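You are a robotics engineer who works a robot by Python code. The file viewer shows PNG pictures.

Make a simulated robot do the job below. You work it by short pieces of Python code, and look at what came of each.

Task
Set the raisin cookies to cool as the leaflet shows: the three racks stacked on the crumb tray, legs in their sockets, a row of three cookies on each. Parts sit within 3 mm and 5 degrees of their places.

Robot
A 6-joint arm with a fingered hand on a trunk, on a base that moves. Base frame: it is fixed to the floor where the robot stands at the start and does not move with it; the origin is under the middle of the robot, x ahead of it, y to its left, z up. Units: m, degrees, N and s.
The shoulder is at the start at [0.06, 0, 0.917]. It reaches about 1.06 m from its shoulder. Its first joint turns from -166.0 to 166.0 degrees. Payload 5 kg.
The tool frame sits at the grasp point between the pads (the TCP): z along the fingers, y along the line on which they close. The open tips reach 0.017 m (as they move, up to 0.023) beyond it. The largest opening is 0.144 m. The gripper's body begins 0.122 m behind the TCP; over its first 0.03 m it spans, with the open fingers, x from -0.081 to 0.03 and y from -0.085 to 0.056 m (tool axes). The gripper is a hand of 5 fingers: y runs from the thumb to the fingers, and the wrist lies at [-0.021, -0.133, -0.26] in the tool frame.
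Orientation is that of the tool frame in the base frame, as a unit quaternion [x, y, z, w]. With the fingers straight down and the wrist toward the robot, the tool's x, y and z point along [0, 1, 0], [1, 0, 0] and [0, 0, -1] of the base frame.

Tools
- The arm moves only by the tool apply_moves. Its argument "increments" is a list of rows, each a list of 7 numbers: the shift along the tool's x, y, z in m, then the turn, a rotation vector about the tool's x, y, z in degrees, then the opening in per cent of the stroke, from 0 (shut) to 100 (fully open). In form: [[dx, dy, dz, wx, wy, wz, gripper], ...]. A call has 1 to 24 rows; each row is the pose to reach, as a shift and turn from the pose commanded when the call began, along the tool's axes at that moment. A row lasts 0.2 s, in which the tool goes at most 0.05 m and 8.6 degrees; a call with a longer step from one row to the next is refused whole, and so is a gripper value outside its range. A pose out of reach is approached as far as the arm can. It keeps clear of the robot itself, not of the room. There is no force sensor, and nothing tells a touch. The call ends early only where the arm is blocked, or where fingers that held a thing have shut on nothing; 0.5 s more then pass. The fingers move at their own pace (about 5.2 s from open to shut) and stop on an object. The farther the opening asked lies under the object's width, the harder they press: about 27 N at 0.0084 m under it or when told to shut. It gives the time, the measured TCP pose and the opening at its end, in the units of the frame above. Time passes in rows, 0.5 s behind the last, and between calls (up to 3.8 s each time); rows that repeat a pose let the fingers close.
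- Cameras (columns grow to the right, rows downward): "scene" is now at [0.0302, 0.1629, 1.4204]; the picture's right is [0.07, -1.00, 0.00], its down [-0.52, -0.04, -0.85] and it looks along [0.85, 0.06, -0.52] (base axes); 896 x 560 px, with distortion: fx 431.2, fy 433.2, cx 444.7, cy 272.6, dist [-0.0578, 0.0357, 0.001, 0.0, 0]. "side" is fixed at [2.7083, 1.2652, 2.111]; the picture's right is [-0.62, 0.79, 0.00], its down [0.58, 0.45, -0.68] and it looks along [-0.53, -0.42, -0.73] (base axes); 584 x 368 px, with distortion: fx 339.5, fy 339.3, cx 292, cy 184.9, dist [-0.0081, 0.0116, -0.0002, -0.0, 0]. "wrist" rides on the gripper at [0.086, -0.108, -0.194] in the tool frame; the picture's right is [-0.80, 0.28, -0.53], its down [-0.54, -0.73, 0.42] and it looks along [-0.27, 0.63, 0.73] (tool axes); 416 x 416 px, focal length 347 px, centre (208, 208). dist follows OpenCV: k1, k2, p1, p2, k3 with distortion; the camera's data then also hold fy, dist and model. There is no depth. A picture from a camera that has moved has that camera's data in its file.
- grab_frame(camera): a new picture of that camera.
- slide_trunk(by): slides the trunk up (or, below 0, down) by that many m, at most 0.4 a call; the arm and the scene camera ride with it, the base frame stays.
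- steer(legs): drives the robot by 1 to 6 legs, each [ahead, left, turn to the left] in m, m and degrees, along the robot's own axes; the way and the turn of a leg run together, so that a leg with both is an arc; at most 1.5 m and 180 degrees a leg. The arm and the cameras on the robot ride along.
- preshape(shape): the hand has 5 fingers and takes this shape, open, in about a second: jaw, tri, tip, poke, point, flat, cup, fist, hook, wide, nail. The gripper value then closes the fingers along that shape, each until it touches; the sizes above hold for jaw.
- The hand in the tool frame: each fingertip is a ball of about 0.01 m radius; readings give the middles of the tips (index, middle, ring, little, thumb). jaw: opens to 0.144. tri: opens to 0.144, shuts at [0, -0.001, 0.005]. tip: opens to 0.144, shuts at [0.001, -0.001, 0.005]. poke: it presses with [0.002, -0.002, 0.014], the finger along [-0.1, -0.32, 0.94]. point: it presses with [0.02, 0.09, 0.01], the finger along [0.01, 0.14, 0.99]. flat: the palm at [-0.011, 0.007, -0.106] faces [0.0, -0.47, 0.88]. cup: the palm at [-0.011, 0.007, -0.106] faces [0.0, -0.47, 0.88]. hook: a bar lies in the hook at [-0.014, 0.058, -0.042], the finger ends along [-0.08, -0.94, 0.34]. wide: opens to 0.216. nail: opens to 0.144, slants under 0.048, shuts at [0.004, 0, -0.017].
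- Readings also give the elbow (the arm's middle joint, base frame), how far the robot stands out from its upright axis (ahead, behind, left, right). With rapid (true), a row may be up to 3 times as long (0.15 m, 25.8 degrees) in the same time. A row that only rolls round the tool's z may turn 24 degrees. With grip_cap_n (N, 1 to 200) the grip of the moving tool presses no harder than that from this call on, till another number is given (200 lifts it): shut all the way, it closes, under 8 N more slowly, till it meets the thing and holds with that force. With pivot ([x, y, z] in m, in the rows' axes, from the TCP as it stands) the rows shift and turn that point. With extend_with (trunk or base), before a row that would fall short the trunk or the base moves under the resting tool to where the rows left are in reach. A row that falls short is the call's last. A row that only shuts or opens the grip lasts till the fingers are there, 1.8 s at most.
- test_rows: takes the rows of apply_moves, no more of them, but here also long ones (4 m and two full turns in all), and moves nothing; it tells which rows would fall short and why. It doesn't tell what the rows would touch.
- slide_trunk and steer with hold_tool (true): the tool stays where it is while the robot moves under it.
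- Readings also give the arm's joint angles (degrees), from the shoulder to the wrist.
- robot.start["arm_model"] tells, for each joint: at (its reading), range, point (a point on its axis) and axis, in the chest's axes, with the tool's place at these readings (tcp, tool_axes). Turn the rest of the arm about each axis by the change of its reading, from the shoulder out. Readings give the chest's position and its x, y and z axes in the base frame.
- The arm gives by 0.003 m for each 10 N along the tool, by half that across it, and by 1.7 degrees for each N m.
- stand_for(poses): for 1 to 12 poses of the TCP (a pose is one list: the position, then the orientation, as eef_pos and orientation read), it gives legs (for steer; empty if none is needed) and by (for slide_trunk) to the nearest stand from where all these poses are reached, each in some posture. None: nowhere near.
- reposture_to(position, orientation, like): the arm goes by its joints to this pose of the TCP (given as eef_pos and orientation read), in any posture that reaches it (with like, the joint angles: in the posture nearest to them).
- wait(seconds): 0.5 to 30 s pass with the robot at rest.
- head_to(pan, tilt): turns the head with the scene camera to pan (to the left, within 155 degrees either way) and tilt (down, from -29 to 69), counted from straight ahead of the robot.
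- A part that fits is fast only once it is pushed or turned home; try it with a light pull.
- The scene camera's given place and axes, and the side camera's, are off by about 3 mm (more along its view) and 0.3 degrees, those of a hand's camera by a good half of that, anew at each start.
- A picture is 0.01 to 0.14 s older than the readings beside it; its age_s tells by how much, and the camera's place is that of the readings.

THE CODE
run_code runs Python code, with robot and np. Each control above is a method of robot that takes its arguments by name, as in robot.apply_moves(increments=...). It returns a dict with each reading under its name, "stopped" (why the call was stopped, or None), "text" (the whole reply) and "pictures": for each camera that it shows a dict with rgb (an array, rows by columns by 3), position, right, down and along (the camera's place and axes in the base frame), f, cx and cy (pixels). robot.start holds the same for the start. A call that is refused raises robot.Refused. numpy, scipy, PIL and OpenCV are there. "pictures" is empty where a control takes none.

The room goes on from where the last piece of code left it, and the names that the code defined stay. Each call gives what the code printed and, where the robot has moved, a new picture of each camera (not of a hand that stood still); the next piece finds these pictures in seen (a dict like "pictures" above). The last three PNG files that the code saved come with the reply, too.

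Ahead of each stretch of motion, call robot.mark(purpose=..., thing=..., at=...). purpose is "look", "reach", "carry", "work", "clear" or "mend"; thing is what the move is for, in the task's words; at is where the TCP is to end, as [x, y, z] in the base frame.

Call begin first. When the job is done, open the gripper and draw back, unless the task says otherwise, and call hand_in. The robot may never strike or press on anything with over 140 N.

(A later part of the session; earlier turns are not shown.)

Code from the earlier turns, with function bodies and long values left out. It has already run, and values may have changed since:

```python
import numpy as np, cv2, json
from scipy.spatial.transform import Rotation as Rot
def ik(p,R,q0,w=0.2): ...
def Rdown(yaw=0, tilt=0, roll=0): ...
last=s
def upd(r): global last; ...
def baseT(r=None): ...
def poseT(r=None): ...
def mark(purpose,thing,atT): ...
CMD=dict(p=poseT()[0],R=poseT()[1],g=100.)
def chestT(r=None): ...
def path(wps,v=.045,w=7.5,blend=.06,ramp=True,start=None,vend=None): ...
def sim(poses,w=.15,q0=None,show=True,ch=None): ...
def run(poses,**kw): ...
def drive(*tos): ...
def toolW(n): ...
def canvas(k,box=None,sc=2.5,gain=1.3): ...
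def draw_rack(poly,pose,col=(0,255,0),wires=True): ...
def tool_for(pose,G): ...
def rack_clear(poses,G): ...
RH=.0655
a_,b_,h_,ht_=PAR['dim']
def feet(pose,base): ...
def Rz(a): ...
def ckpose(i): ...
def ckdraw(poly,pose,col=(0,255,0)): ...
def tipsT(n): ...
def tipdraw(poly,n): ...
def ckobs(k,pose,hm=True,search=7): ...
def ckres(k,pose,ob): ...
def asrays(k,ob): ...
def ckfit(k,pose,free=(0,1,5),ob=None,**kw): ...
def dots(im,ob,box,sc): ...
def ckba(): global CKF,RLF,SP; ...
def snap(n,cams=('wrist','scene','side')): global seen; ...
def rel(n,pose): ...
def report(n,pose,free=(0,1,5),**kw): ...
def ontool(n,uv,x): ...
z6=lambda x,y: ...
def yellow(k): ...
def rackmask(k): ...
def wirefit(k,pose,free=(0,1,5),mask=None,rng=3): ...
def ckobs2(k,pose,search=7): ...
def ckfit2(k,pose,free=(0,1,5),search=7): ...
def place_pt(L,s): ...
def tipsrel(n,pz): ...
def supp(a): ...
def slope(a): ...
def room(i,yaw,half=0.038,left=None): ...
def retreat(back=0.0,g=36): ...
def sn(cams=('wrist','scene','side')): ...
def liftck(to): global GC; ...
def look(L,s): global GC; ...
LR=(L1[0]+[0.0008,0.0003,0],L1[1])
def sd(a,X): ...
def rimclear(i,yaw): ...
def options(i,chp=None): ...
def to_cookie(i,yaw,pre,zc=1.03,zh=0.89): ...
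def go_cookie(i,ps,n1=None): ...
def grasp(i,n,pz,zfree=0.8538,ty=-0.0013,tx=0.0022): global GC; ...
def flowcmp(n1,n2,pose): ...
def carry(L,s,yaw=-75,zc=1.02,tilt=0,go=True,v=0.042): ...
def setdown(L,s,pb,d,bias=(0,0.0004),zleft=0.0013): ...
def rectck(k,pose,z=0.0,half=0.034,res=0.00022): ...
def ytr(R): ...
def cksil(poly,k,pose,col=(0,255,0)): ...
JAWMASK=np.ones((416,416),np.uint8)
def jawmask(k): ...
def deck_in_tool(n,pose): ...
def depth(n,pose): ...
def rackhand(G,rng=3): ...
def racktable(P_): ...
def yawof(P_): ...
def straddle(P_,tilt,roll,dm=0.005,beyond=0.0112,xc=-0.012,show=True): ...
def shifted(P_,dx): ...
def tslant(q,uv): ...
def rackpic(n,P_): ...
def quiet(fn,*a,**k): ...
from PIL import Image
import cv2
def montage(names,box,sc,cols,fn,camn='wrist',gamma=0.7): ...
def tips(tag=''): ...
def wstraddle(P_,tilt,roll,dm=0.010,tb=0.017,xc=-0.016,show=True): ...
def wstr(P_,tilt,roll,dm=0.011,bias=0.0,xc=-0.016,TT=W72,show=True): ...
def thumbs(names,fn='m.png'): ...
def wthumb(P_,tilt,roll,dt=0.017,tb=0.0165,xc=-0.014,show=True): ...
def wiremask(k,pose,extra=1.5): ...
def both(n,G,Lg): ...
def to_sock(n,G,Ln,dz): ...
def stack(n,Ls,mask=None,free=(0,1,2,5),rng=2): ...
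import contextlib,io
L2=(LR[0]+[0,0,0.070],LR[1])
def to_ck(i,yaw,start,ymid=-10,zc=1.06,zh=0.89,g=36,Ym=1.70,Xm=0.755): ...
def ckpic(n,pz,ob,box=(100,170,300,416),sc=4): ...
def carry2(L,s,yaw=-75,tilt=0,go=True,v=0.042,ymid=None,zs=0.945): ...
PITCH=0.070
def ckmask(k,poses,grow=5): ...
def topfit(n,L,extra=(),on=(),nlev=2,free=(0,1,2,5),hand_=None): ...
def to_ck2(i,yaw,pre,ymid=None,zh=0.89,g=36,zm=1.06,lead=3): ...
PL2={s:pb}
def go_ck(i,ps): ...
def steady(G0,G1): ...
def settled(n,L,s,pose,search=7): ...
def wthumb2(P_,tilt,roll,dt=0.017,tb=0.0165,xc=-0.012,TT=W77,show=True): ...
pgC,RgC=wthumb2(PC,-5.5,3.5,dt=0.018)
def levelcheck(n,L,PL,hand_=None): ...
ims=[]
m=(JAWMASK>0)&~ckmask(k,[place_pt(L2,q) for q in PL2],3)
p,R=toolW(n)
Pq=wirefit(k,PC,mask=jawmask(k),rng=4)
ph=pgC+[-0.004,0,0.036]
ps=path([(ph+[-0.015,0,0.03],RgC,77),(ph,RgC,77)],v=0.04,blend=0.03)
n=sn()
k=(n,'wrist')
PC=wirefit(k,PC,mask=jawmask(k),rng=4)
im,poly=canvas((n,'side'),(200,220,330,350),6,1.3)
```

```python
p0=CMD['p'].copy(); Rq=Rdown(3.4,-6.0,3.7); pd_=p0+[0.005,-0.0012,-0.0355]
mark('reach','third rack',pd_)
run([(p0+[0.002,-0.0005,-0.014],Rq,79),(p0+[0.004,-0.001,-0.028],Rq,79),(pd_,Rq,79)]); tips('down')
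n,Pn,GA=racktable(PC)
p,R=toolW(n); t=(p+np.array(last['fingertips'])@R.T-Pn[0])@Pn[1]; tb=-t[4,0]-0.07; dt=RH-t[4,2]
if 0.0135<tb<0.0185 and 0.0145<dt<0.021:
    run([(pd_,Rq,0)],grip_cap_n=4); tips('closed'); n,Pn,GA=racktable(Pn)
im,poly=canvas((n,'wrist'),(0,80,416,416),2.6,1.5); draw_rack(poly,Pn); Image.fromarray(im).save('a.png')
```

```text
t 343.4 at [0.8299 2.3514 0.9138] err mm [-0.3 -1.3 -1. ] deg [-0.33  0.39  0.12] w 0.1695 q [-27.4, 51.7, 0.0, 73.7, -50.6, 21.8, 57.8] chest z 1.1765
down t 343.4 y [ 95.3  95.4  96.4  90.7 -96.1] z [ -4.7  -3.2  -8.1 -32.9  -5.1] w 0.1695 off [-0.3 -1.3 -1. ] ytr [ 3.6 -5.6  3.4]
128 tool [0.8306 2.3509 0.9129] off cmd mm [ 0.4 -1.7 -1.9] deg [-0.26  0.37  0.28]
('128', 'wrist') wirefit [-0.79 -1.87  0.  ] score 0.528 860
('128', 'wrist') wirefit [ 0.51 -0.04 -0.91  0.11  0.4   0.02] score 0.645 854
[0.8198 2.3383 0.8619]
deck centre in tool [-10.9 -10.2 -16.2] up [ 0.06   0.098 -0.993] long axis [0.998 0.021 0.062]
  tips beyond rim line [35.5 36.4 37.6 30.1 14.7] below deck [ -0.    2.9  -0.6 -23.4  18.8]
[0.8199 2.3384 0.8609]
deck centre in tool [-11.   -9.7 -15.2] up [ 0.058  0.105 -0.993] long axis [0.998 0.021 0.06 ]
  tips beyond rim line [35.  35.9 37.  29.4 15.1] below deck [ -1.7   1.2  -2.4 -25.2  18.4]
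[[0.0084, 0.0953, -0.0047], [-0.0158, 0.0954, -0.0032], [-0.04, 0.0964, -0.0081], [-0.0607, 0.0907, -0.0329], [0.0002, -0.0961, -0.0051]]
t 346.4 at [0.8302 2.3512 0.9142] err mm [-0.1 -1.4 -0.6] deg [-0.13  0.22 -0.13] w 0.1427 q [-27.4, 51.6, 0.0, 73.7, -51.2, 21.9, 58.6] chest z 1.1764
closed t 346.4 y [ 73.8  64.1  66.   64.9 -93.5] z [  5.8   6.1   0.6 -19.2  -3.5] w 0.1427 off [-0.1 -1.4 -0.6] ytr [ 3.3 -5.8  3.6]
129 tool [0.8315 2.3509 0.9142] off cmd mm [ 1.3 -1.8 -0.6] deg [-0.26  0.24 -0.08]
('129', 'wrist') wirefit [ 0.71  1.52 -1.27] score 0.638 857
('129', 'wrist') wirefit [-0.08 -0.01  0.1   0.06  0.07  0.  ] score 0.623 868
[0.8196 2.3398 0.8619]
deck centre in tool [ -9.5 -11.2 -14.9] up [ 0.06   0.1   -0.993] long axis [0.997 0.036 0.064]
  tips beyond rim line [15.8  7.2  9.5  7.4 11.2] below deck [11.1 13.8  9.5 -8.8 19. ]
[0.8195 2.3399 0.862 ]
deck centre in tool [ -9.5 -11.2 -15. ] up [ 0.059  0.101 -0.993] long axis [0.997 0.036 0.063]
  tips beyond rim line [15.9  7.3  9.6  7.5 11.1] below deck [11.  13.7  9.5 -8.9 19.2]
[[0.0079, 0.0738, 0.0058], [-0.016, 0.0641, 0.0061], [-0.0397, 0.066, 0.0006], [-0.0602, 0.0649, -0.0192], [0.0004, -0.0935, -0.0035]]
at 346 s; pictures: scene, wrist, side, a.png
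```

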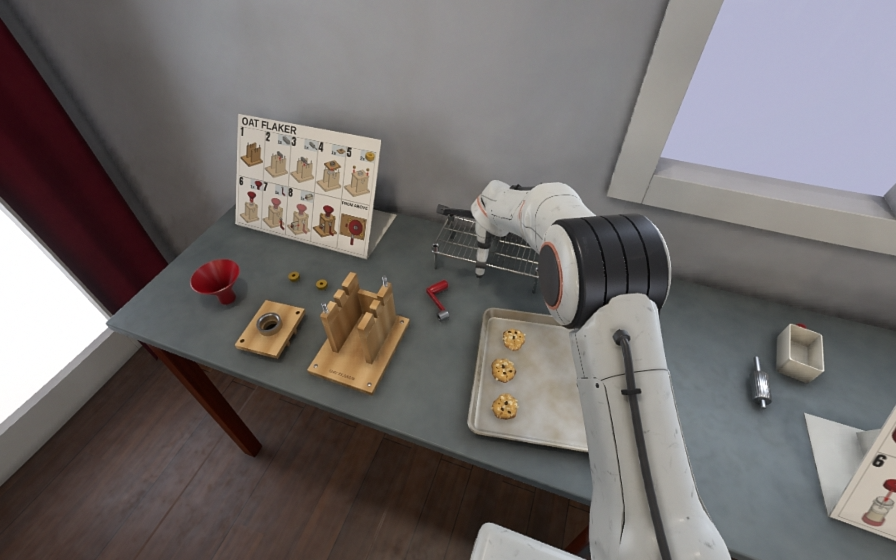

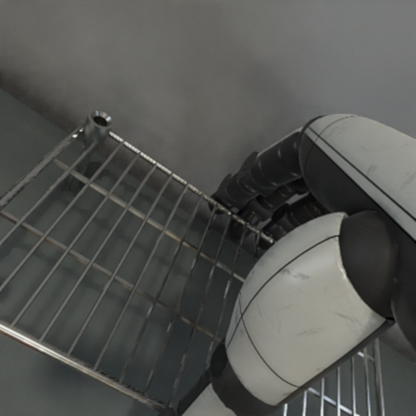

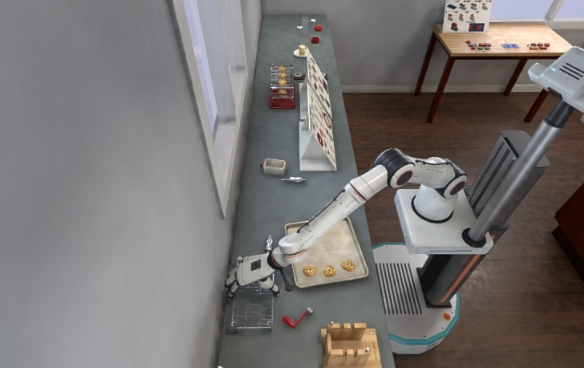

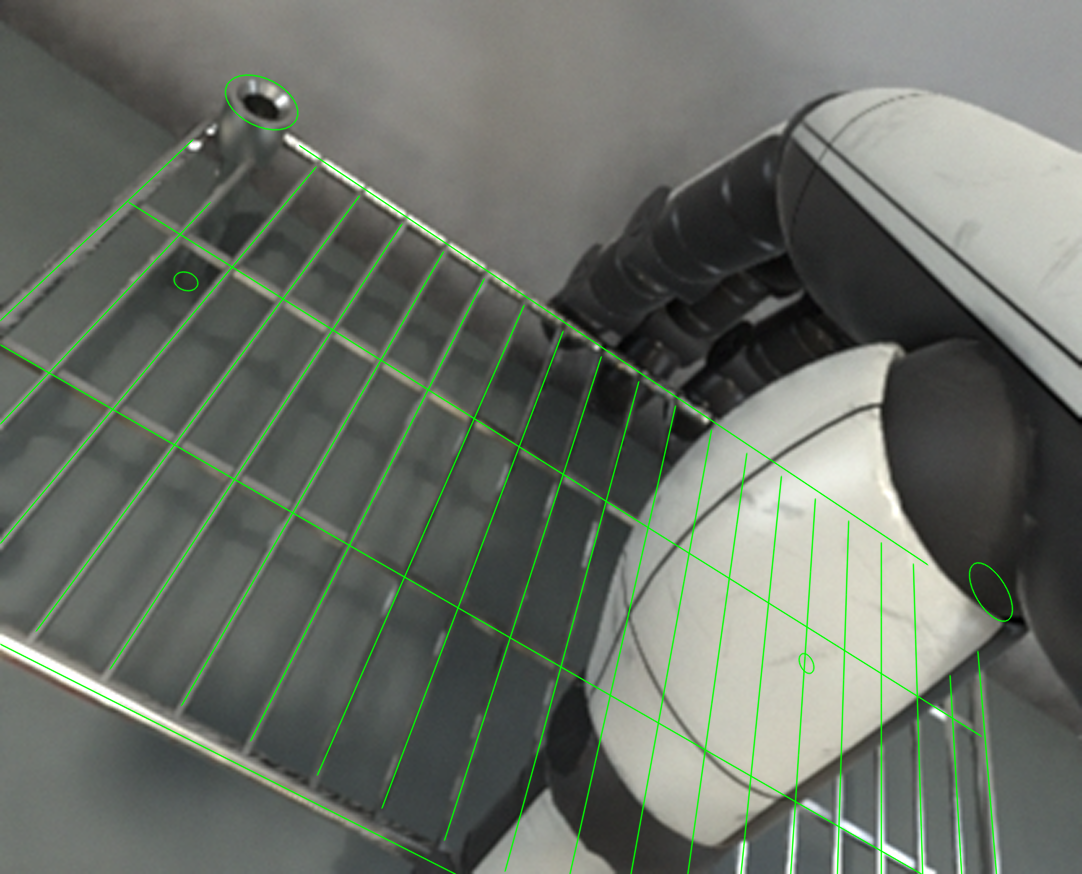

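```python
PC=Pn; p0=CMD['p'].copy(); Rq=CMD['R']
mark('carry','third rack',p0+[0,0,0.016])
run([(p0+[0,0,z],Rq,0) for z in (0.001,0.004,0.010,0.016)],grip_cap_n=12); tips('lift')
n,Pn,GA=rackhand(GA); feet(Pn,PC)
```

```text
t 347.7 at [0.8304 2.3521 0.9278] err mm [ 0.1 -0.6 -3. ] deg [-0.02  0.19 -0.13] w 0.1421 q [-27.5, 50.3, 0.0, 73.9, -49.4, 22.8, 56.4] chest z 1.1764
lift t 347.7 y [ 72.6  64.8  67.   63.8 -90.9] z [  6.7   6.1  -0.7 -18.8  -1.5] w 0.1421 off [ 0.1 -0.6 -3. ] ytr [ 3.3 -5.8  3.7]
130 tool [0.8304 2.3516 0.9289] off cmd mm [ 0.1 -1.  -1.9] deg [-0.16  0.25 -0.23]
('130', 'wrist') wirefit [-0.02  0.    0.03 -0.   -0.21  0.01] score 0.608 884
deck centre in tool [ -9.   -8.8 -13.8] up [ 0.038  0.097 -0.995] long axis [0.998 0.047 0.043]
  tips beyond rim line [12.   5.3  8.1  4.3 11. ] below deck [ 11.9  12.9   6.8 -10.1  19.7]
rack [0.821  2.3429 0.8757] up [-0.002 -0.024  1.   ] [[0.0081, 0.0726, 0.0067], [-0.0146, 0.0648, 0.0061], [-0.0391, 0.067, -0.0007], [-0.0599, 0.0638, -0.0188], [0.0024, -0.0909, -0.0015]]
fl [ 2.9  2.3 16.9]  nl [ 2.9  3.7 16.7]  fr [-0.   2.3 10.9]  nr [-0.   3.7 10.6]
at 348 s; pictures: scene, wrist, side, a.png
```

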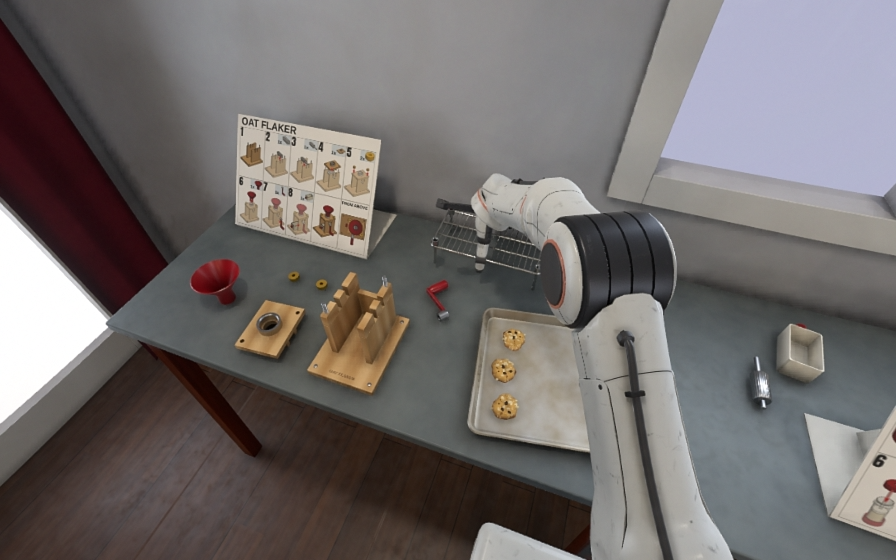

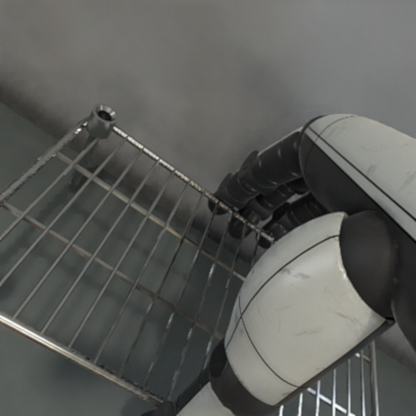

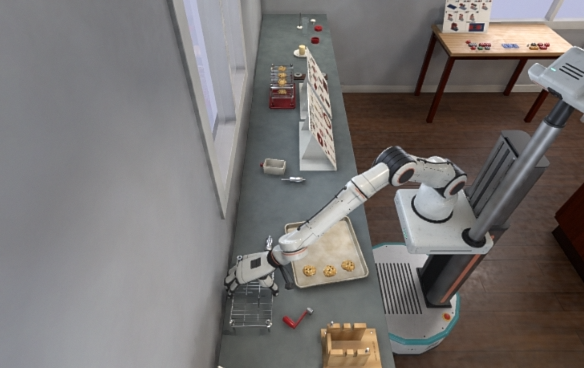

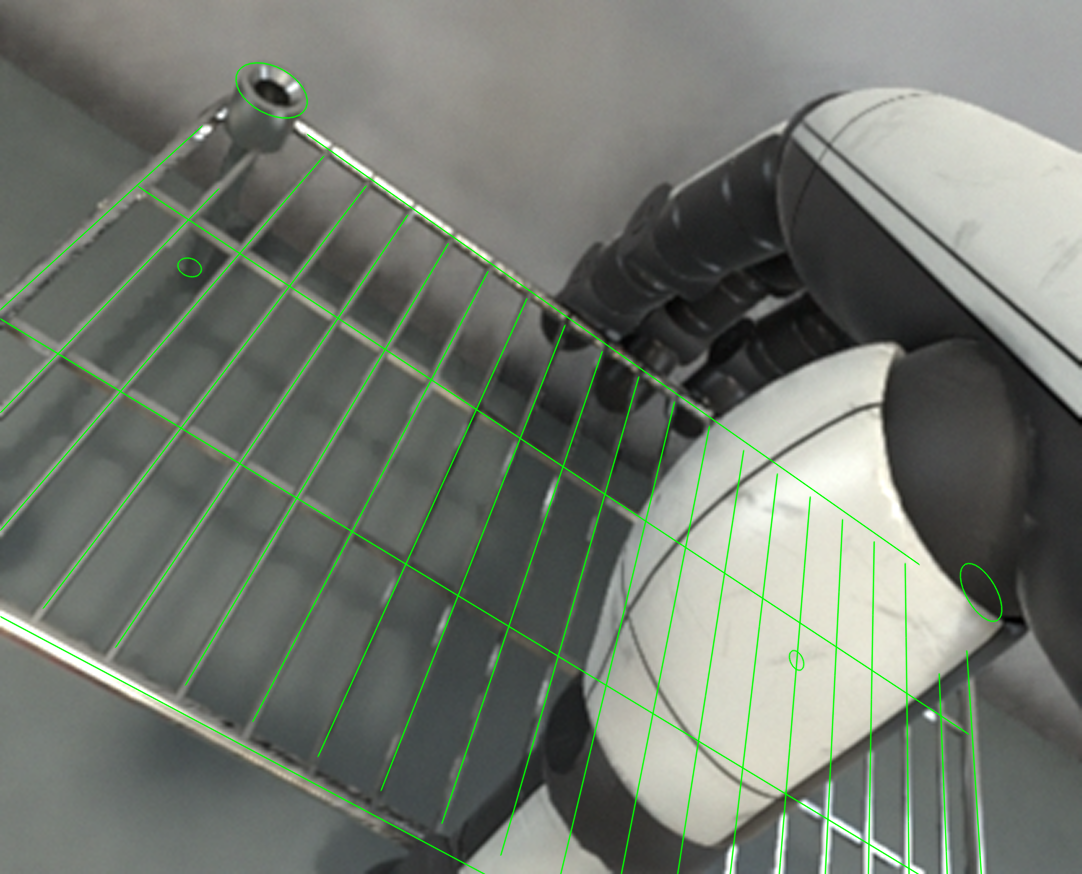

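```python
pw=np.array([0.645,2.325,1.075]); Rw=Rdown(3.2,-5.7,2.3)
ps=path([(CMD['p']+[-0.012,-0.002,0.05],CMD['R'],0),(pw,Rw,0)],v=0.035,w=5,blend=0.04)
sim(ps,w=0.13,show=False); rack_clear(ps,GA)
L3=(LR[0]+[0,0,2*PITCH],LR[1])
mark('carry','third rack',tool_for(L3,GA)[0])
run(ps); tips('up')
n,Pn,GA=rackhand(GA); print(baseT(),chestT()[0],np.degrees(np.arctan2(chestT()[1][1,0],chestT()[1][0,0])))
```

```text
rows 9 min clear (0.018, 'wall', 143, 0) max joint step 5.8 ik err 0.0 end q [-35.  14.   0. 109. -57.  31.  64.]
rack clear (0.049, 'wall')
t 349.9 at [0.6465 2.3231 1.0746] err mm [ 1.5 -1.9 -0.4] deg [-0.02  0.06 -0.11] w 0.1428 q [-35.0, 14.1, 0.0, 108.9, -56.2, 30.3, 63.4] chest z 1.1772
up t 349.9 y [ 73.9  64.8  67.   64.8 -91.7] z [  7.4   6.1  -0.7 -19.2  -2.1] w 0.1428 off [ 1.5 -1.9 -0.4] ytr [ 3.1 -5.6  2.3]
131 tool [0.6465 2.3244 1.0735] off cmd mm [ 1.5 -0.6 -1.5] deg [ 0.17 -0.02 -0.12]
('131', 'wrist') wirefit [-0.01  0.   -0.01 -0.01  0.07 -0.01] score 0.654 879
deck centre in tool [ -9.2 -10.1 -14.2] up [ 0.057  0.104 -0.993] long axis [0.997 0.039 0.062]
  tips beyond rim line [14.8  6.7  9.3  6.3 10.3] below deck [11.7 12.7  7.1 -9.7 19.9]
rack [0.6354 2.313  1.0207] up [0.003 0.015 1.   ] [[0.0093, 0.0739, 0.0074], [-0.0146, 0.0648, 0.0061], [-0.0391, 0.067, -0.0007], [-0.0617, 0.0648, -0.0192], [0.0008, -0.0917, -0.0021]]
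[0.0214 2.0003 0.    ] [0.03   2.0022 1.1772] -0.014454093669330616
at 350 s; pictures: scene, wrist, side, a.png
```

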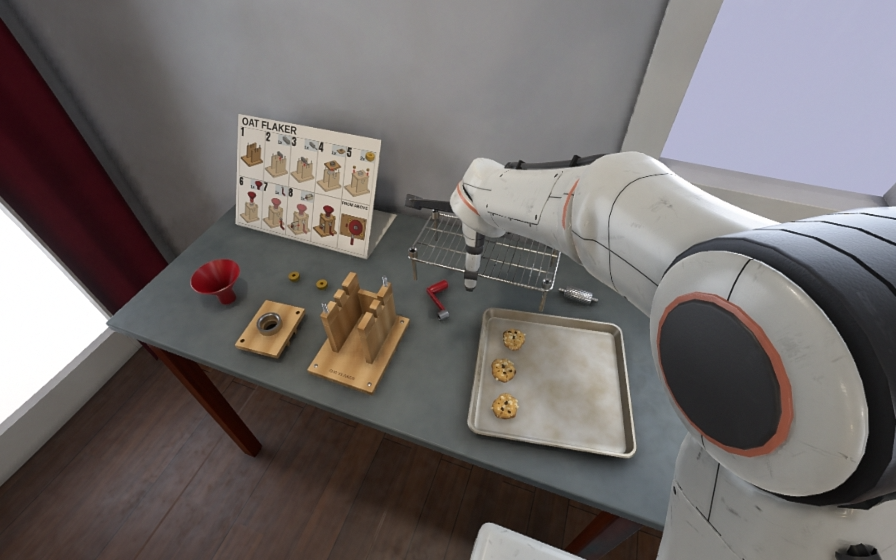

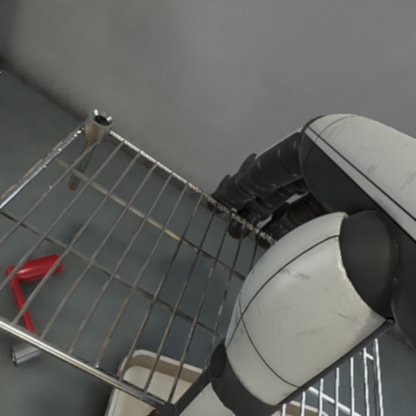

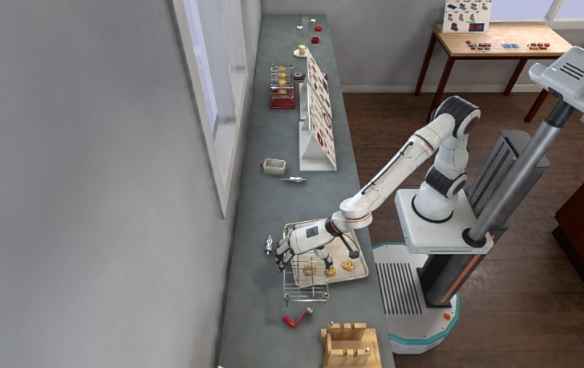

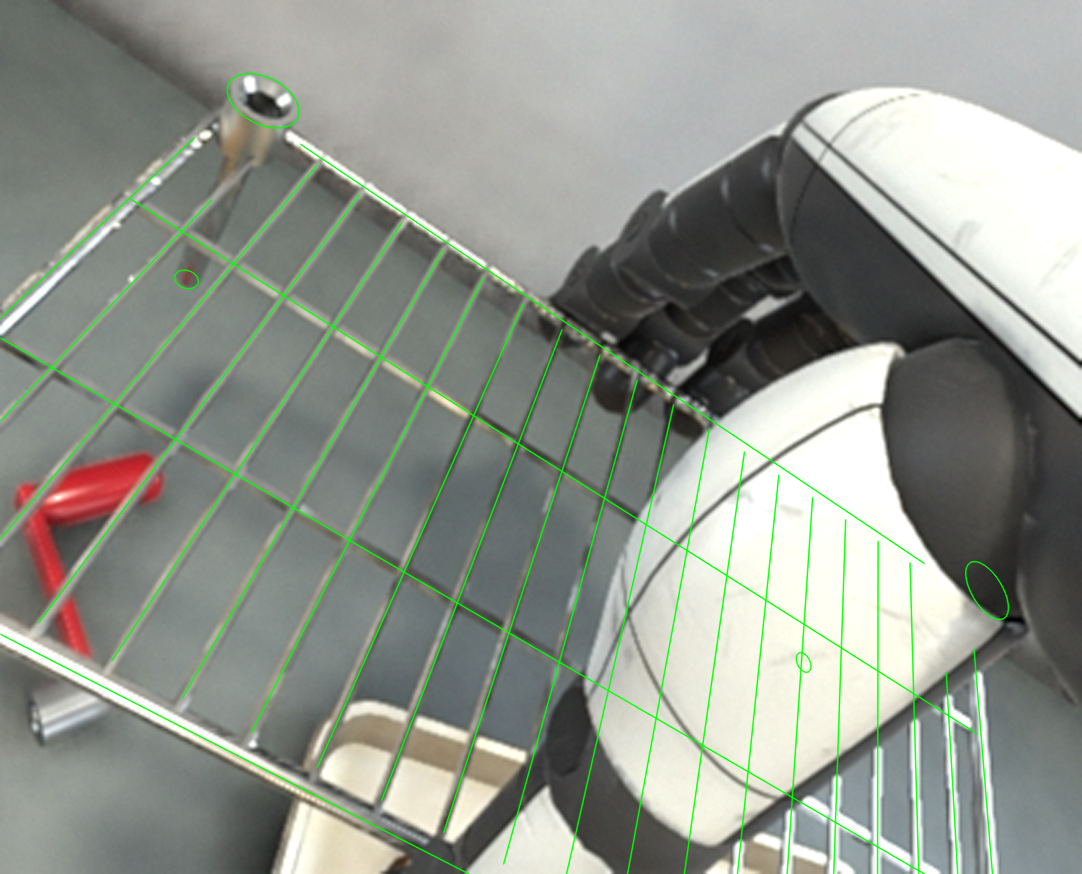

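```python
ch_,Rc_=chestT(); relp=Rc_.T@(CMD['p']-ch_); relR=Rc_.T@CMD['R']
r=upd(robot.steer(legs=[[0,-0.30,0],[0.13,-0.19,0]])); print(r['t'],r['stopped'],baseT(),chestT()[0],poseT()[0])
ch_,Rc_=chestT(); CMD.update(p=ch_+Rc_@relp,R=Rc_@relR); tips('driven')
n,Pn,GA=rackhand(GA)
pt,Rt=tool_for((L2[0]+[0,0,h_+0.009],L2[1]),GA); pt=pt-np.array([0.0,0.0005,-0.0035]); print(pt,ytr(Rt))
ps=path([(np.array([0.762,1.30,pt[2]+0.022]),Rt,0),(pt+[0,0.02,0.022],Rt,0),(pt,Rt,0)],v=0.038,w=6,blend=0.02)
sim(ps,w=0.13); rack_clear(ps,GA)
```

```text
353.6 None [ 0.1579  1.508  -0.3   ] [0.1609 1.5064 1.1764] [0.7774 1.8278 1.0739]
driven t 353.6 y [ 73.   64.8  67.   66.  -91.7] z [  5.7   6.1  -0.7 -20.3  -2.1] w 0.1417 off [ 0.7  0.1 -0.3] ytr [ 3.1 -5.5  2.2]
132 tool [0.7783 1.8283 1.0741] off cmd mm [ 1.6  0.6 -0.1] deg [-0.06  0.24 -0.04]
('132', 'wrist') wirefit [-0.01  0.   -0.01 -0.   -0.01 -0.  ] score 2.073 875
deck centre in tool [ -9.4  -9.  -14.3] up [ 0.053  0.093 -0.994] long axis [0.998 0.039 0.057]
  tips beyond rim line [12.6  5.5  8.1  6.3 11.7] below deck [ 11.3  13.6   8.  -10.3  19.3]
rack [0.7687 1.8168 1.0215] up [-0.002  0.014  1.   ] [[0.0077, 0.073, 0.0057], [-0.0146, 0.0648, 0.0061], [-0.0391, 0.067, -0.0007], [-0.0603, 0.066, -0.0203], [0.0008, -0.0917, -0.0021]]
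[0.752  0.9524 1.0835] [ 2.6 -5.3  3.5]
0 [0.776 1.807 1.075] [-33.  12.   0. 111. -55.  29.  62.] 0.0 (0.068, 'wall', 143)
1 [0.775 1.77  1.078] [-29.   9.   0. 115. -52.  25.  59.] 0.0 (0.069, 'wall', 143)
2 [0.774 1.733 1.08 ] [-25.   6.   0. 118. -48.  22.  53.] 0.0 (0.07, 'wall', 143)
3 [0.773 1.696 1.082] [-21.   4.   0. 121. -41.  19.  45.] 0.0 (0.071, 'wall', 143)
4 [0.772 1.659 1.084] [-16.   2.   0. 123. -31.  17.  32.] 0.0 (0.071, 'pressleaf', 117)
5 [0.771 1.621 1.086] [-11.   0.   0. 124. -17.  16.  16.] 0.0 (0.07, 'pressleaf', 117)
6 [0.77  1.584 1.089] [ -5.  -1.   0. 125.  -1.  15.  -3.] 0.0 (0.07, 'pressleaf', 117)
7 [0.769 1.547 1.091] [ -0.  -2.   0. 125.  14.  17. -22.] 0.0 (0.07, 'pressleaf', 117)
8 [0.768 1.51  1.093] [  5.  -2.   0. 125.  25.  19. -38.] 0.0 (0.069, 'pressleaf', 117)
9 [0.767 1.473 1.095] [ 11.  -1.   0. 124.  32.  23. -50.] 0.0 (0.069, 'pressleaf', 117)
10 [0.766 1.436 1.097] [ 16.  -0.   0. 123.  36.  26. -59.] 0.0 (0.069, 'pressleaf', 117)
11 [0.765 1.398 1.1  ] [ 21.   2.   0. 121.  38.  30. -67.] 0.0 (0.069, 'pressleaf', 117)
12 [0.764 1.361 1.102] [ 26.   3.   0. 118.  39.  34. -73.] 0.0 (0.069, 'pressleaf', 117)
13 [0.763 1.324 1.104] [ 30.   6.   0. 115.  39.  38. -77.] 0.0 (0.069, 'pressleaf', 117)
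14 [0.762 1.287 1.105] [ 34.   9.   0. 111.  38.  42. -81.] 0.0 (0.069, 'pressleaf', 117)
15 [0.76  1.25  1.105] [ 38.  12.   0. 107.  37.  45. -85.] 0.0 (0.068, 'pressleaf', 117)
16 [0.759 1.213 1.105] [ 41.  15.   0. 103.  36.  49. -87.] 0.0 (0.069, 'pressleaf', 117)
17 [0.758 1.175 1.105] [ 44.  19.   0.  98.  34.  52. -90.] 0.0 (0.076, 'towerleaf', 117)
18 [0.757 1.138 1.105] [ 47.  23.   0.  92.  33.  56. -91.] 0.0 (0.075, 'towerleaf', 117)
19 [0.756 1.101 1.105] [ 50.  27.   0.  86.  31.  59. -93.] 0.0 (0.073, 'towerleaf', 117)
20 [0.755 1.064 1.105] [ 52.  32.   0.  79.  28.  63. -93.] 0.0 (0.072, 'towerleaf', 117)
21 [0.754 1.026 1.105] [ 54.  37.   0.  71.  26.  68. -94.] 0.0 (0.071, 'towerleaf', 117)
22 [0.752 0.989 1.105] [ 56.  43.   0.  61.  23.  72. -94.] 0.0 (0.069, 'towerleaf', 117)
23 [0.752 0.964 1.096] [ 57.  47.   0.  54.  22.  75. -95.] 0.0 (0.065, 'towerleaf', 117)
24 [0.752 0.952 1.083] [ 58.  50.   0.  52.  21.  76. -95.] 0.0 (0.062, 'towerleaf', 117)
rows 25 min clear (0.062, 'towerleaf', 117, 24) max joint step 19.2 ik err 0.0 end q [ 58.  50.   0.  52.  21.  76. -95.]
rack clear (0.078, 'pressleaf')
at 354 s; pictures: scene, wrist, side, a.png
```

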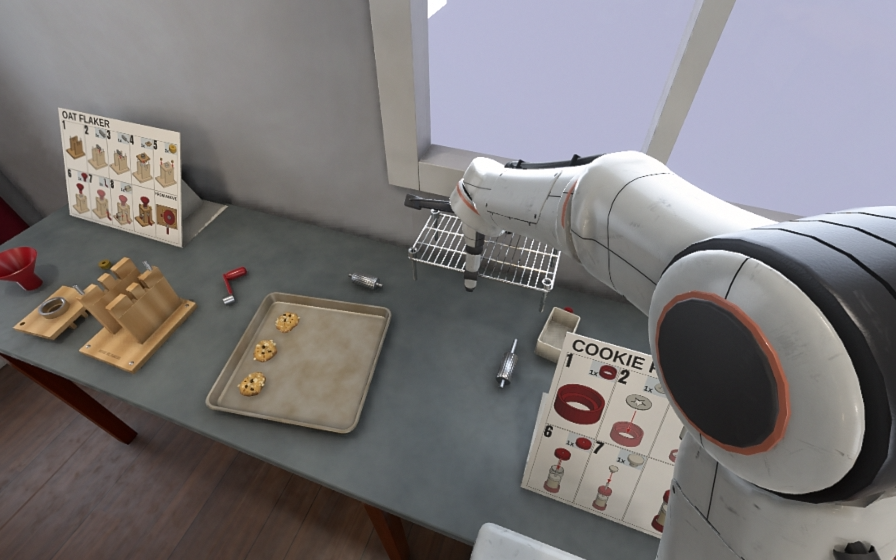

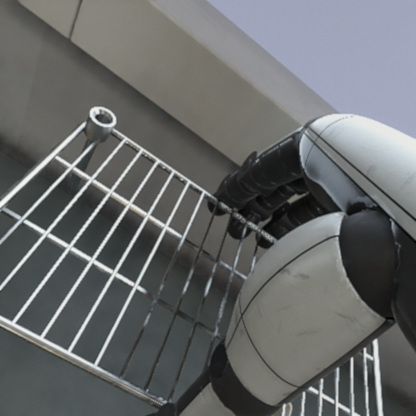

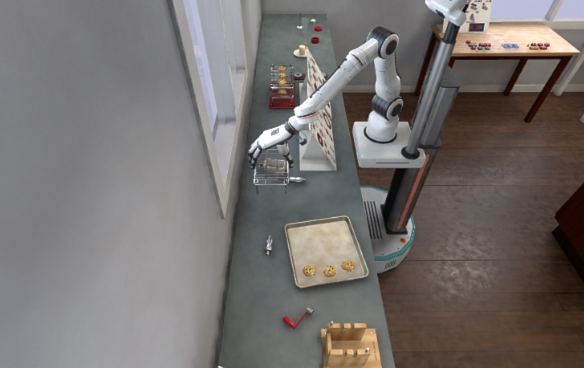

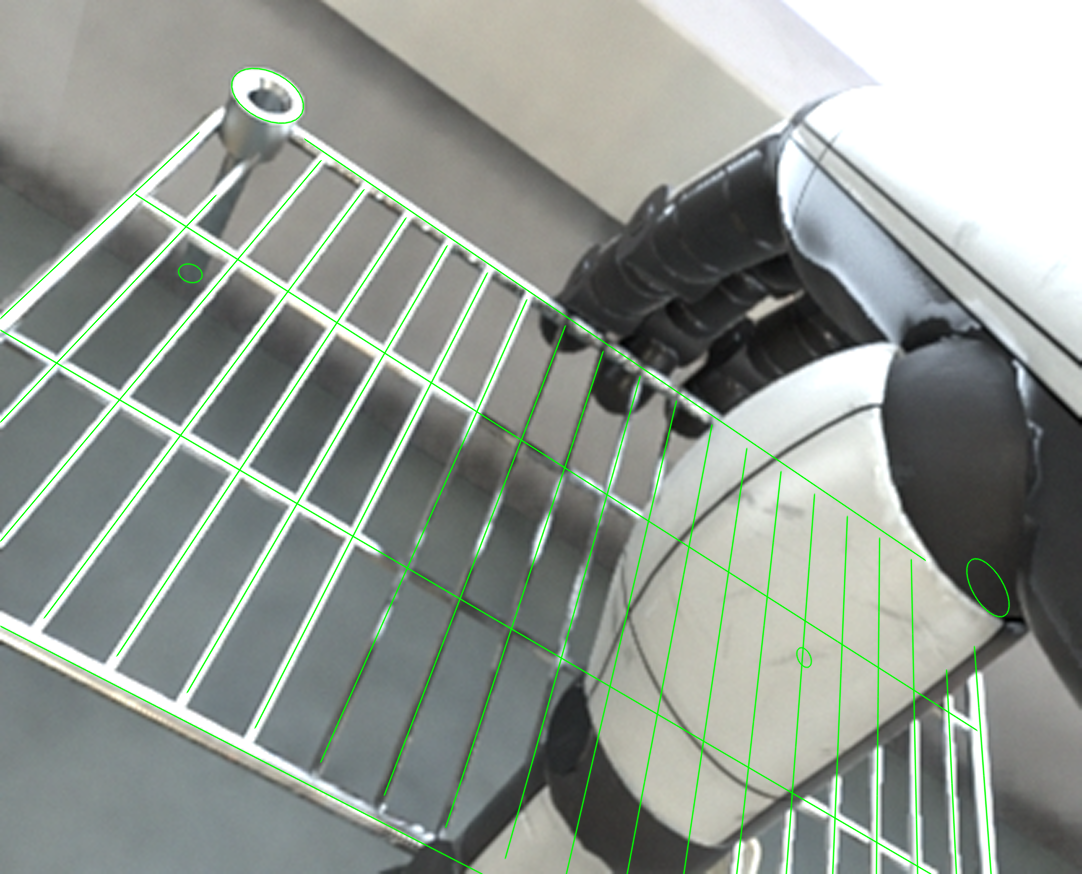

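```python
fine=path([(np.array([0.768,1.58,pt[2]+0.025]),Rt,0),(pt+[0,0.02,0.022],Rt,0),(pt,Rt,0)],v=0.002,w=0.4,blend=0.02,ramp=False)
ch_,Rc_=chestT(); q=np.array(last['joint angles'],float); cost=[]; pp_=CMD['p']; Ltot=0.002*len(fine)
for j,(p,R,g) in enumerate(fine):
    qn,e=ik(Rc_.T@(p-ch_),Rc_.T@R,q); sdist=0.002*j
    vmax=min(0.04,0.018+0.45*sdist,0.012+0.4*(Ltot-sdist))
    cost.append(max(np.linalg.norm(p-pp_)/vmax,np.abs(qn-q).max()/11 if j else 0)); q=qn; pp_=p
cc=np.cumsum(cost); N_=int(np.ceil(cc[-1])); ps=[fine[min(np.searchsorted(cc,cc[-1]*(j+1)/N_),len(fine)-1)] for j in range(N_)]
sim(ps,w=0.13,show=False); rack_clear(ps,GA)
mark('carry','third rack',tool_for(L3,GA)[0])
run(ps); tips('hover')
n=sn(); k=(n,'wrist'); Ln,P3,P6=both(n,GA,L2); deck_in_tool(n,P6)
def sockpic(n,Ln,P6):
    k=(n,'wrist'); im,poly=canvas(k,(30,95,150,255),6,1.4); draw_rack(poly,Ln,wires=False); draw_rack(poly,P6,col=(255,255,0),wires=False)
    im0,poly=canvas(k,(0,96,320,416),3,1.4); draw_rack(poly,P6,col=(255,255,0)); draw_rack(poly,Ln,wires=False)
    Image.fromarray(np.hstack([im,im0])).save('a.png')
sockpic(n,Ln,P6)
```

```text
rows 27 min clear (0.062, 'towerleaf', 117, 26) max joint step 11.0 ik err 0.0 end q [ 58.  50.   0.  52.  21.  76. -95.]
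rack clear (0.078, 'pressleaf')
t 360.7 at [0.754  0.9511 1.0829] err mm [ 2.  -1.3 -0.6] deg [-0.37  0.15 -0.31] w 0.1424 q [57.3, 49.8, 0.0, 51.9, 21.3, 75.0, -94.5] chest z 1.1771
hover t 360.7 y [ 74.3  64.8  66.5  65.3 -91.7] z [  7.1   6.1   0.8 -19.4  -2.1] w 0.1424 off [ 2.  -1.3 -0.6] ytr [ 2.3 -5.2  3.1]
133 tool [0.7561 0.9518 1.0822] off cmd mm [ 4.1 -0.6 -1.3] deg [-0.23  0.14 -0.17]
('133', 'wrist') wirefit [2.96 0.52 0.  ] score 1.045 326
('133', 'wrist') wirefit [-1.38  0.12 -0.01] score 0.916 626
('133', 'wrist') wirefit [ 0.04 -0.06 -0.68  0.09 -0.59 -0.1 ] score 1.126 611
lower [0.7452 0.9431 0.9392] 0.41
fl [ 1.4 -2.  10.7]  nl [ 1.4 -1.6 11. ]  fr [ 0.6 -2.  11.7]  nr [ 0.6 -1.6 12. ]  
fl [-0.  -1.9 10.7]  nl [-0.  -1.5 11. ]  fr [-0.8 -1.9 11.7]  nr [-0.8 -1.5 12. ]  
fl [ 0.9 -1.9 10.6]  nl [ 0.9 -1.3  9.7]  fr [-0.4 -1.9 11.3]  nr [-0.4 -1.3 10.3]  
deck centre in tool [ -9.4 -10.4 -13.5] up [ 0.052  0.083 -0.995] long axis [0.998 0.041 0.056]
at 361 s; pictures: scene, wrist, side, a.png
```

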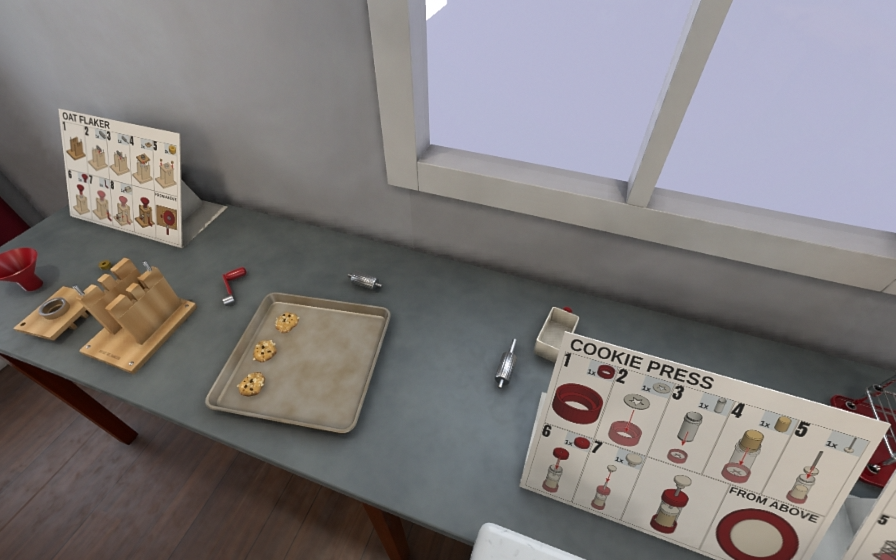

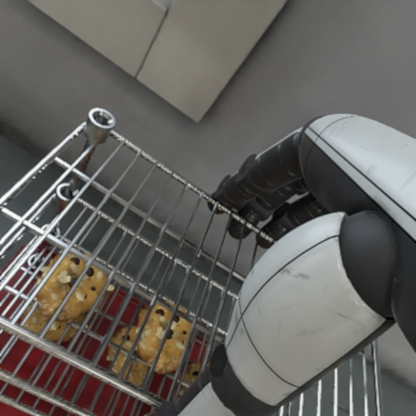

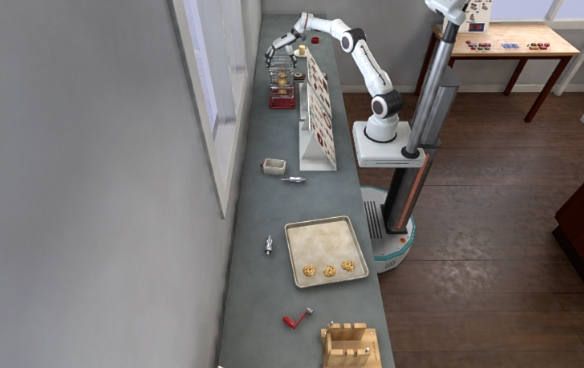

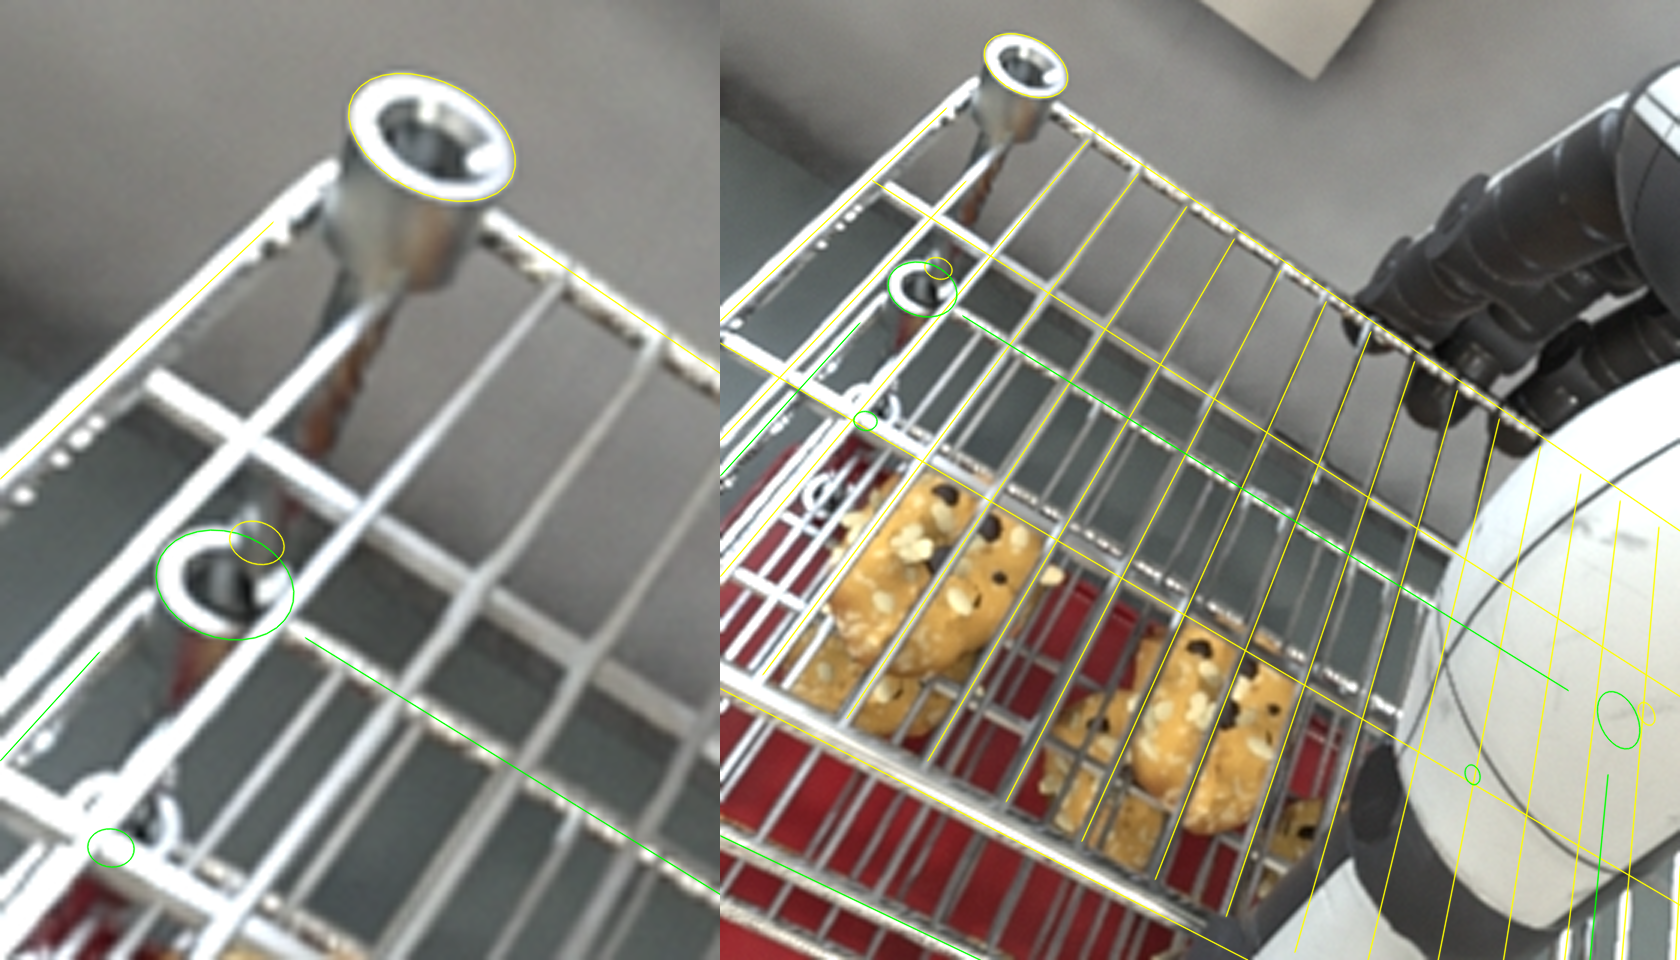

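```python
GA=rel(n,P6)
ps=[to_sock(n,GA,Ln,0.0055)+(0,),to_sock(n,GA,Ln,0.0015)+(0,)]
print(ps[-1][0]-CMD['p'],ytr(ps[-1][1]))
run(ps); tips('mouth')
n=sn(); Ln,P3,P6=both(n,GA,Ln); sockpic(n,Ln,P6); o=stack(n,[Ln,P6],rng=0.5)
```

```text
[ 0.0001  0.0015 -0.009 ] [ 2.9 -4.9  3.6]
t 361.7 at [0.7541 0.9531 1.0748] err mm [ 2.  -0.8  0.4] deg [0.15 0.32 0.03] w 0.1424 q [57.2, 50.7, 0.0, 51.4, 20.7, 75.7, -94.7] chest z 1.1771
mouth t 361.7 y [ 74.3  64.8  66.5  65.3 -91.7] z [  7.1   6.1   0.8 -19.4  -2.1] w 0.1424 off [ 2.  -0.8  0.4] ytr [ 2.9 -4.6  3.8]
134 tool [0.7536 0.9536 1.0746] off cmd mm [ 1.4 -0.3  0.2] deg [ 0.15  0.37 -0.03]
('134', 'wrist') wirefit [-1.03  0.13 -0.06] score 0.984 378
('134', 'wrist') wirefit [ 0.25 -0.   -0.01] score 1.071 611
('134', 'wrist') wirefit [ 0.04 -0.01 -0.03  0.04  0.57  0.02] score 1.082 610
lower [0.7441 0.9432 0.9392] 0.35
fl [-2.2  0.7  3.5]  nl [-2.2  0.2  4. ]  fr [-1.3  0.7  1.8]  nr [-1.3  0.2  2.3]  
fl [-1.9  0.6  3.5]  nl [-1.9  0.2  4. ]  fr [-1.1  0.7  1.8]  nr [-1.1  0.3  2.3]  
fl [-2.6  0.7  3. ]  nl [-2.6  0.2  4.7]  fr [-1.7  0.7  1.1]  nr [-1.6  0.3  2.8]  
('134', 'wrist') wirefit [-0.25  0.01  0.12 -0.06] score 1.100 578
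('134', 'wrist') wirefit [-0.02 -0.01  0.02 -0.01] score 0.994 384
[0.7419 0.9437 1.0212] fl [-2.5  1.2  2.8]  nl [-2.5  0.8  4.5]  fr [-1.7  1.3  0.9]  nr [-1.7  0.9  2.6]
at 362 s; pictures: scene, wrist, side, a.png
```

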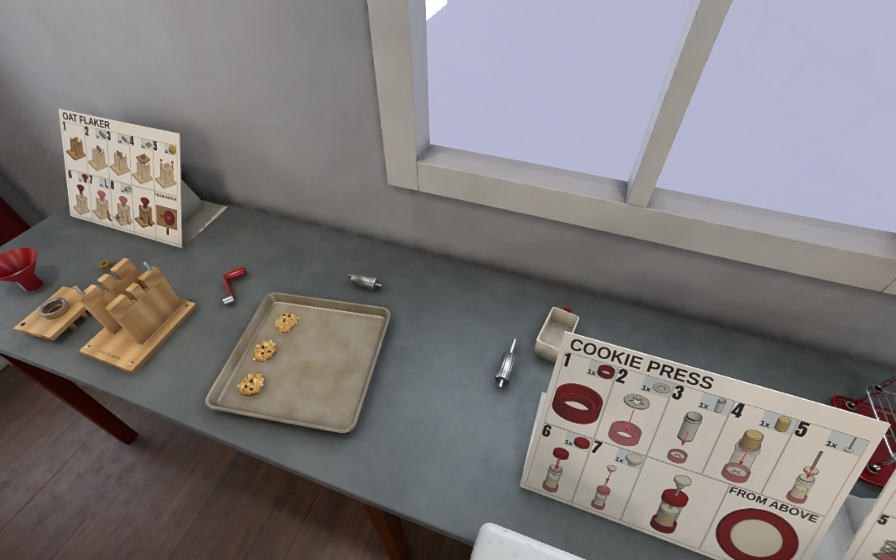

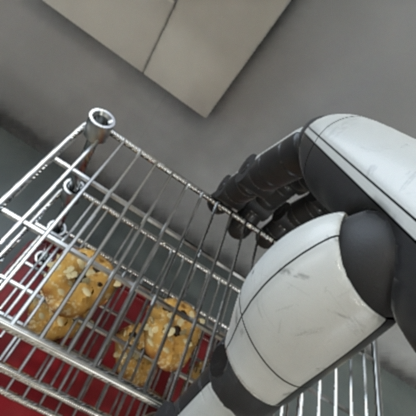

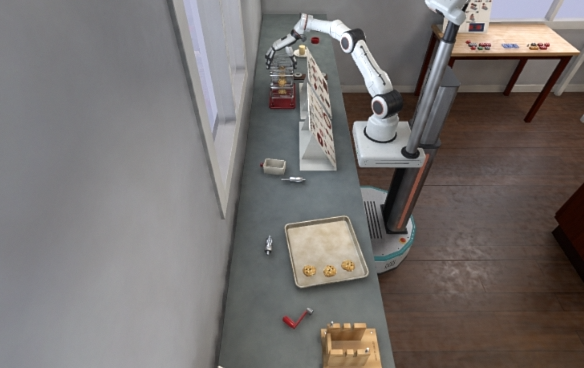

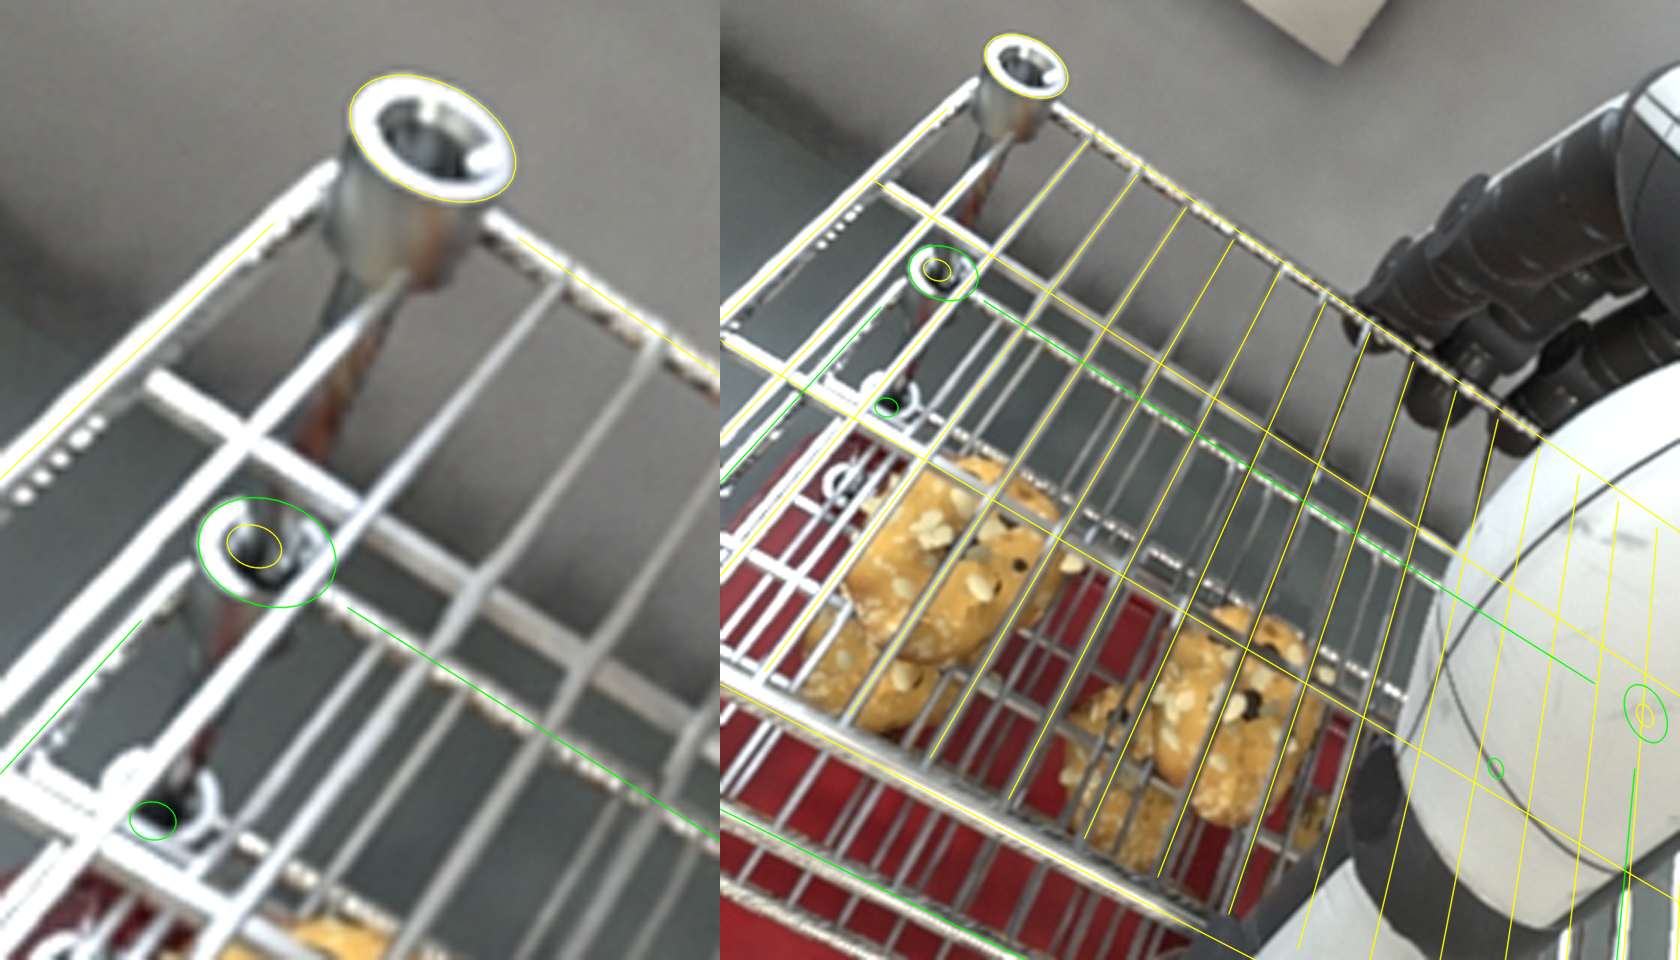

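```python
GA=rel(n,((P3[0]+P6[0])/2,Rot.from_matrix([P3[1],P6[1]]).mean().as_matrix()))
pf,Rf=to_sock(n,GA,Ln,0.0); p0=CMD['p'].copy()
pf=np.r_[p0[:2]+0.75*(pf[:2]-p0[:2]),pf[2]]; Rf=Rot.from_matrix([CMD['R'],Rf]).mean([0.3,0.7]).as_matrix(); print((pf-p0)*1e3,ytr(Rf))
run([(pf+[0,0,dz],Rf,0) for dz in (0.0005,-0.005,-0.0108)]); tips('seated')
n=sn(); Ln,P3,P6=both(n,GA,Ln); sockpic(n,Ln,P6); deck_in_tool(n,P6)
```

```text
[ 1.0227 -0.0956 -2.8801] [ 2.8 -5.3  3.3]
t 362.5 at [0.7551 0.953  1.0629] err mm [ 1.9 -0.8  2.1] deg [0.   0.09 0.14] w 0.1414 q [57.3, 50.4, 0.0, 53.7, 22.8, 73.3, -96.1] chest z 1.1772
seated t 362.5 y [ 72.9  64.8  67.7  65.3 -91.7] z [  5.9   6.1  -0.2 -19.4  -2.1] w 0.1414 off [ 1.9 -0.8  2.1] ytr [ 2.9 -5.2  3.3]
135 tool [0.7534 0.9523 1.0622] off cmd mm [ 0.2 -1.5  1.4] deg [-0.01  0.06  0.11]
('135', 'wrist') wirefit [-0.78 -1.44  0.03] score 0.919 384
('135', 'wrist') wirefit [ 0.8   0.12 -0.07] score 0.978 590
('135', 'wrist') wirefit [-0.4   0.02  0.52  0.17 -0.06 -0.  ] score 1.006 608
lower [0.7433 0.9418 0.9392] 0.37
fl [-1.   0.4 -9.5]  nl [-1.   0.1 -9.8]  fr [-0.2  0.4 -9.3]  nr [-0.2  0.1 -9.6]  
fl [-0.1  0.5 -9.5]  nl [-0.1  0.3 -9.8]  fr [ 0.4  0.5 -9.3]  nr [ 0.4  0.3 -9.6]  
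fl [-0.4  0.7 -8.6]  nl [-0.4  0.5 -9.1]  fr [ 0.   0.7 -9.2]  nr [ 0.   0.5 -9.6]  
deck centre in tool [ -9.2  -9.8 -13.9] up [ 0.049  0.087 -0.995] long axis [0.998 0.043 0.053]
at 362 s; pictures: scene, wrist, side, a.png
```

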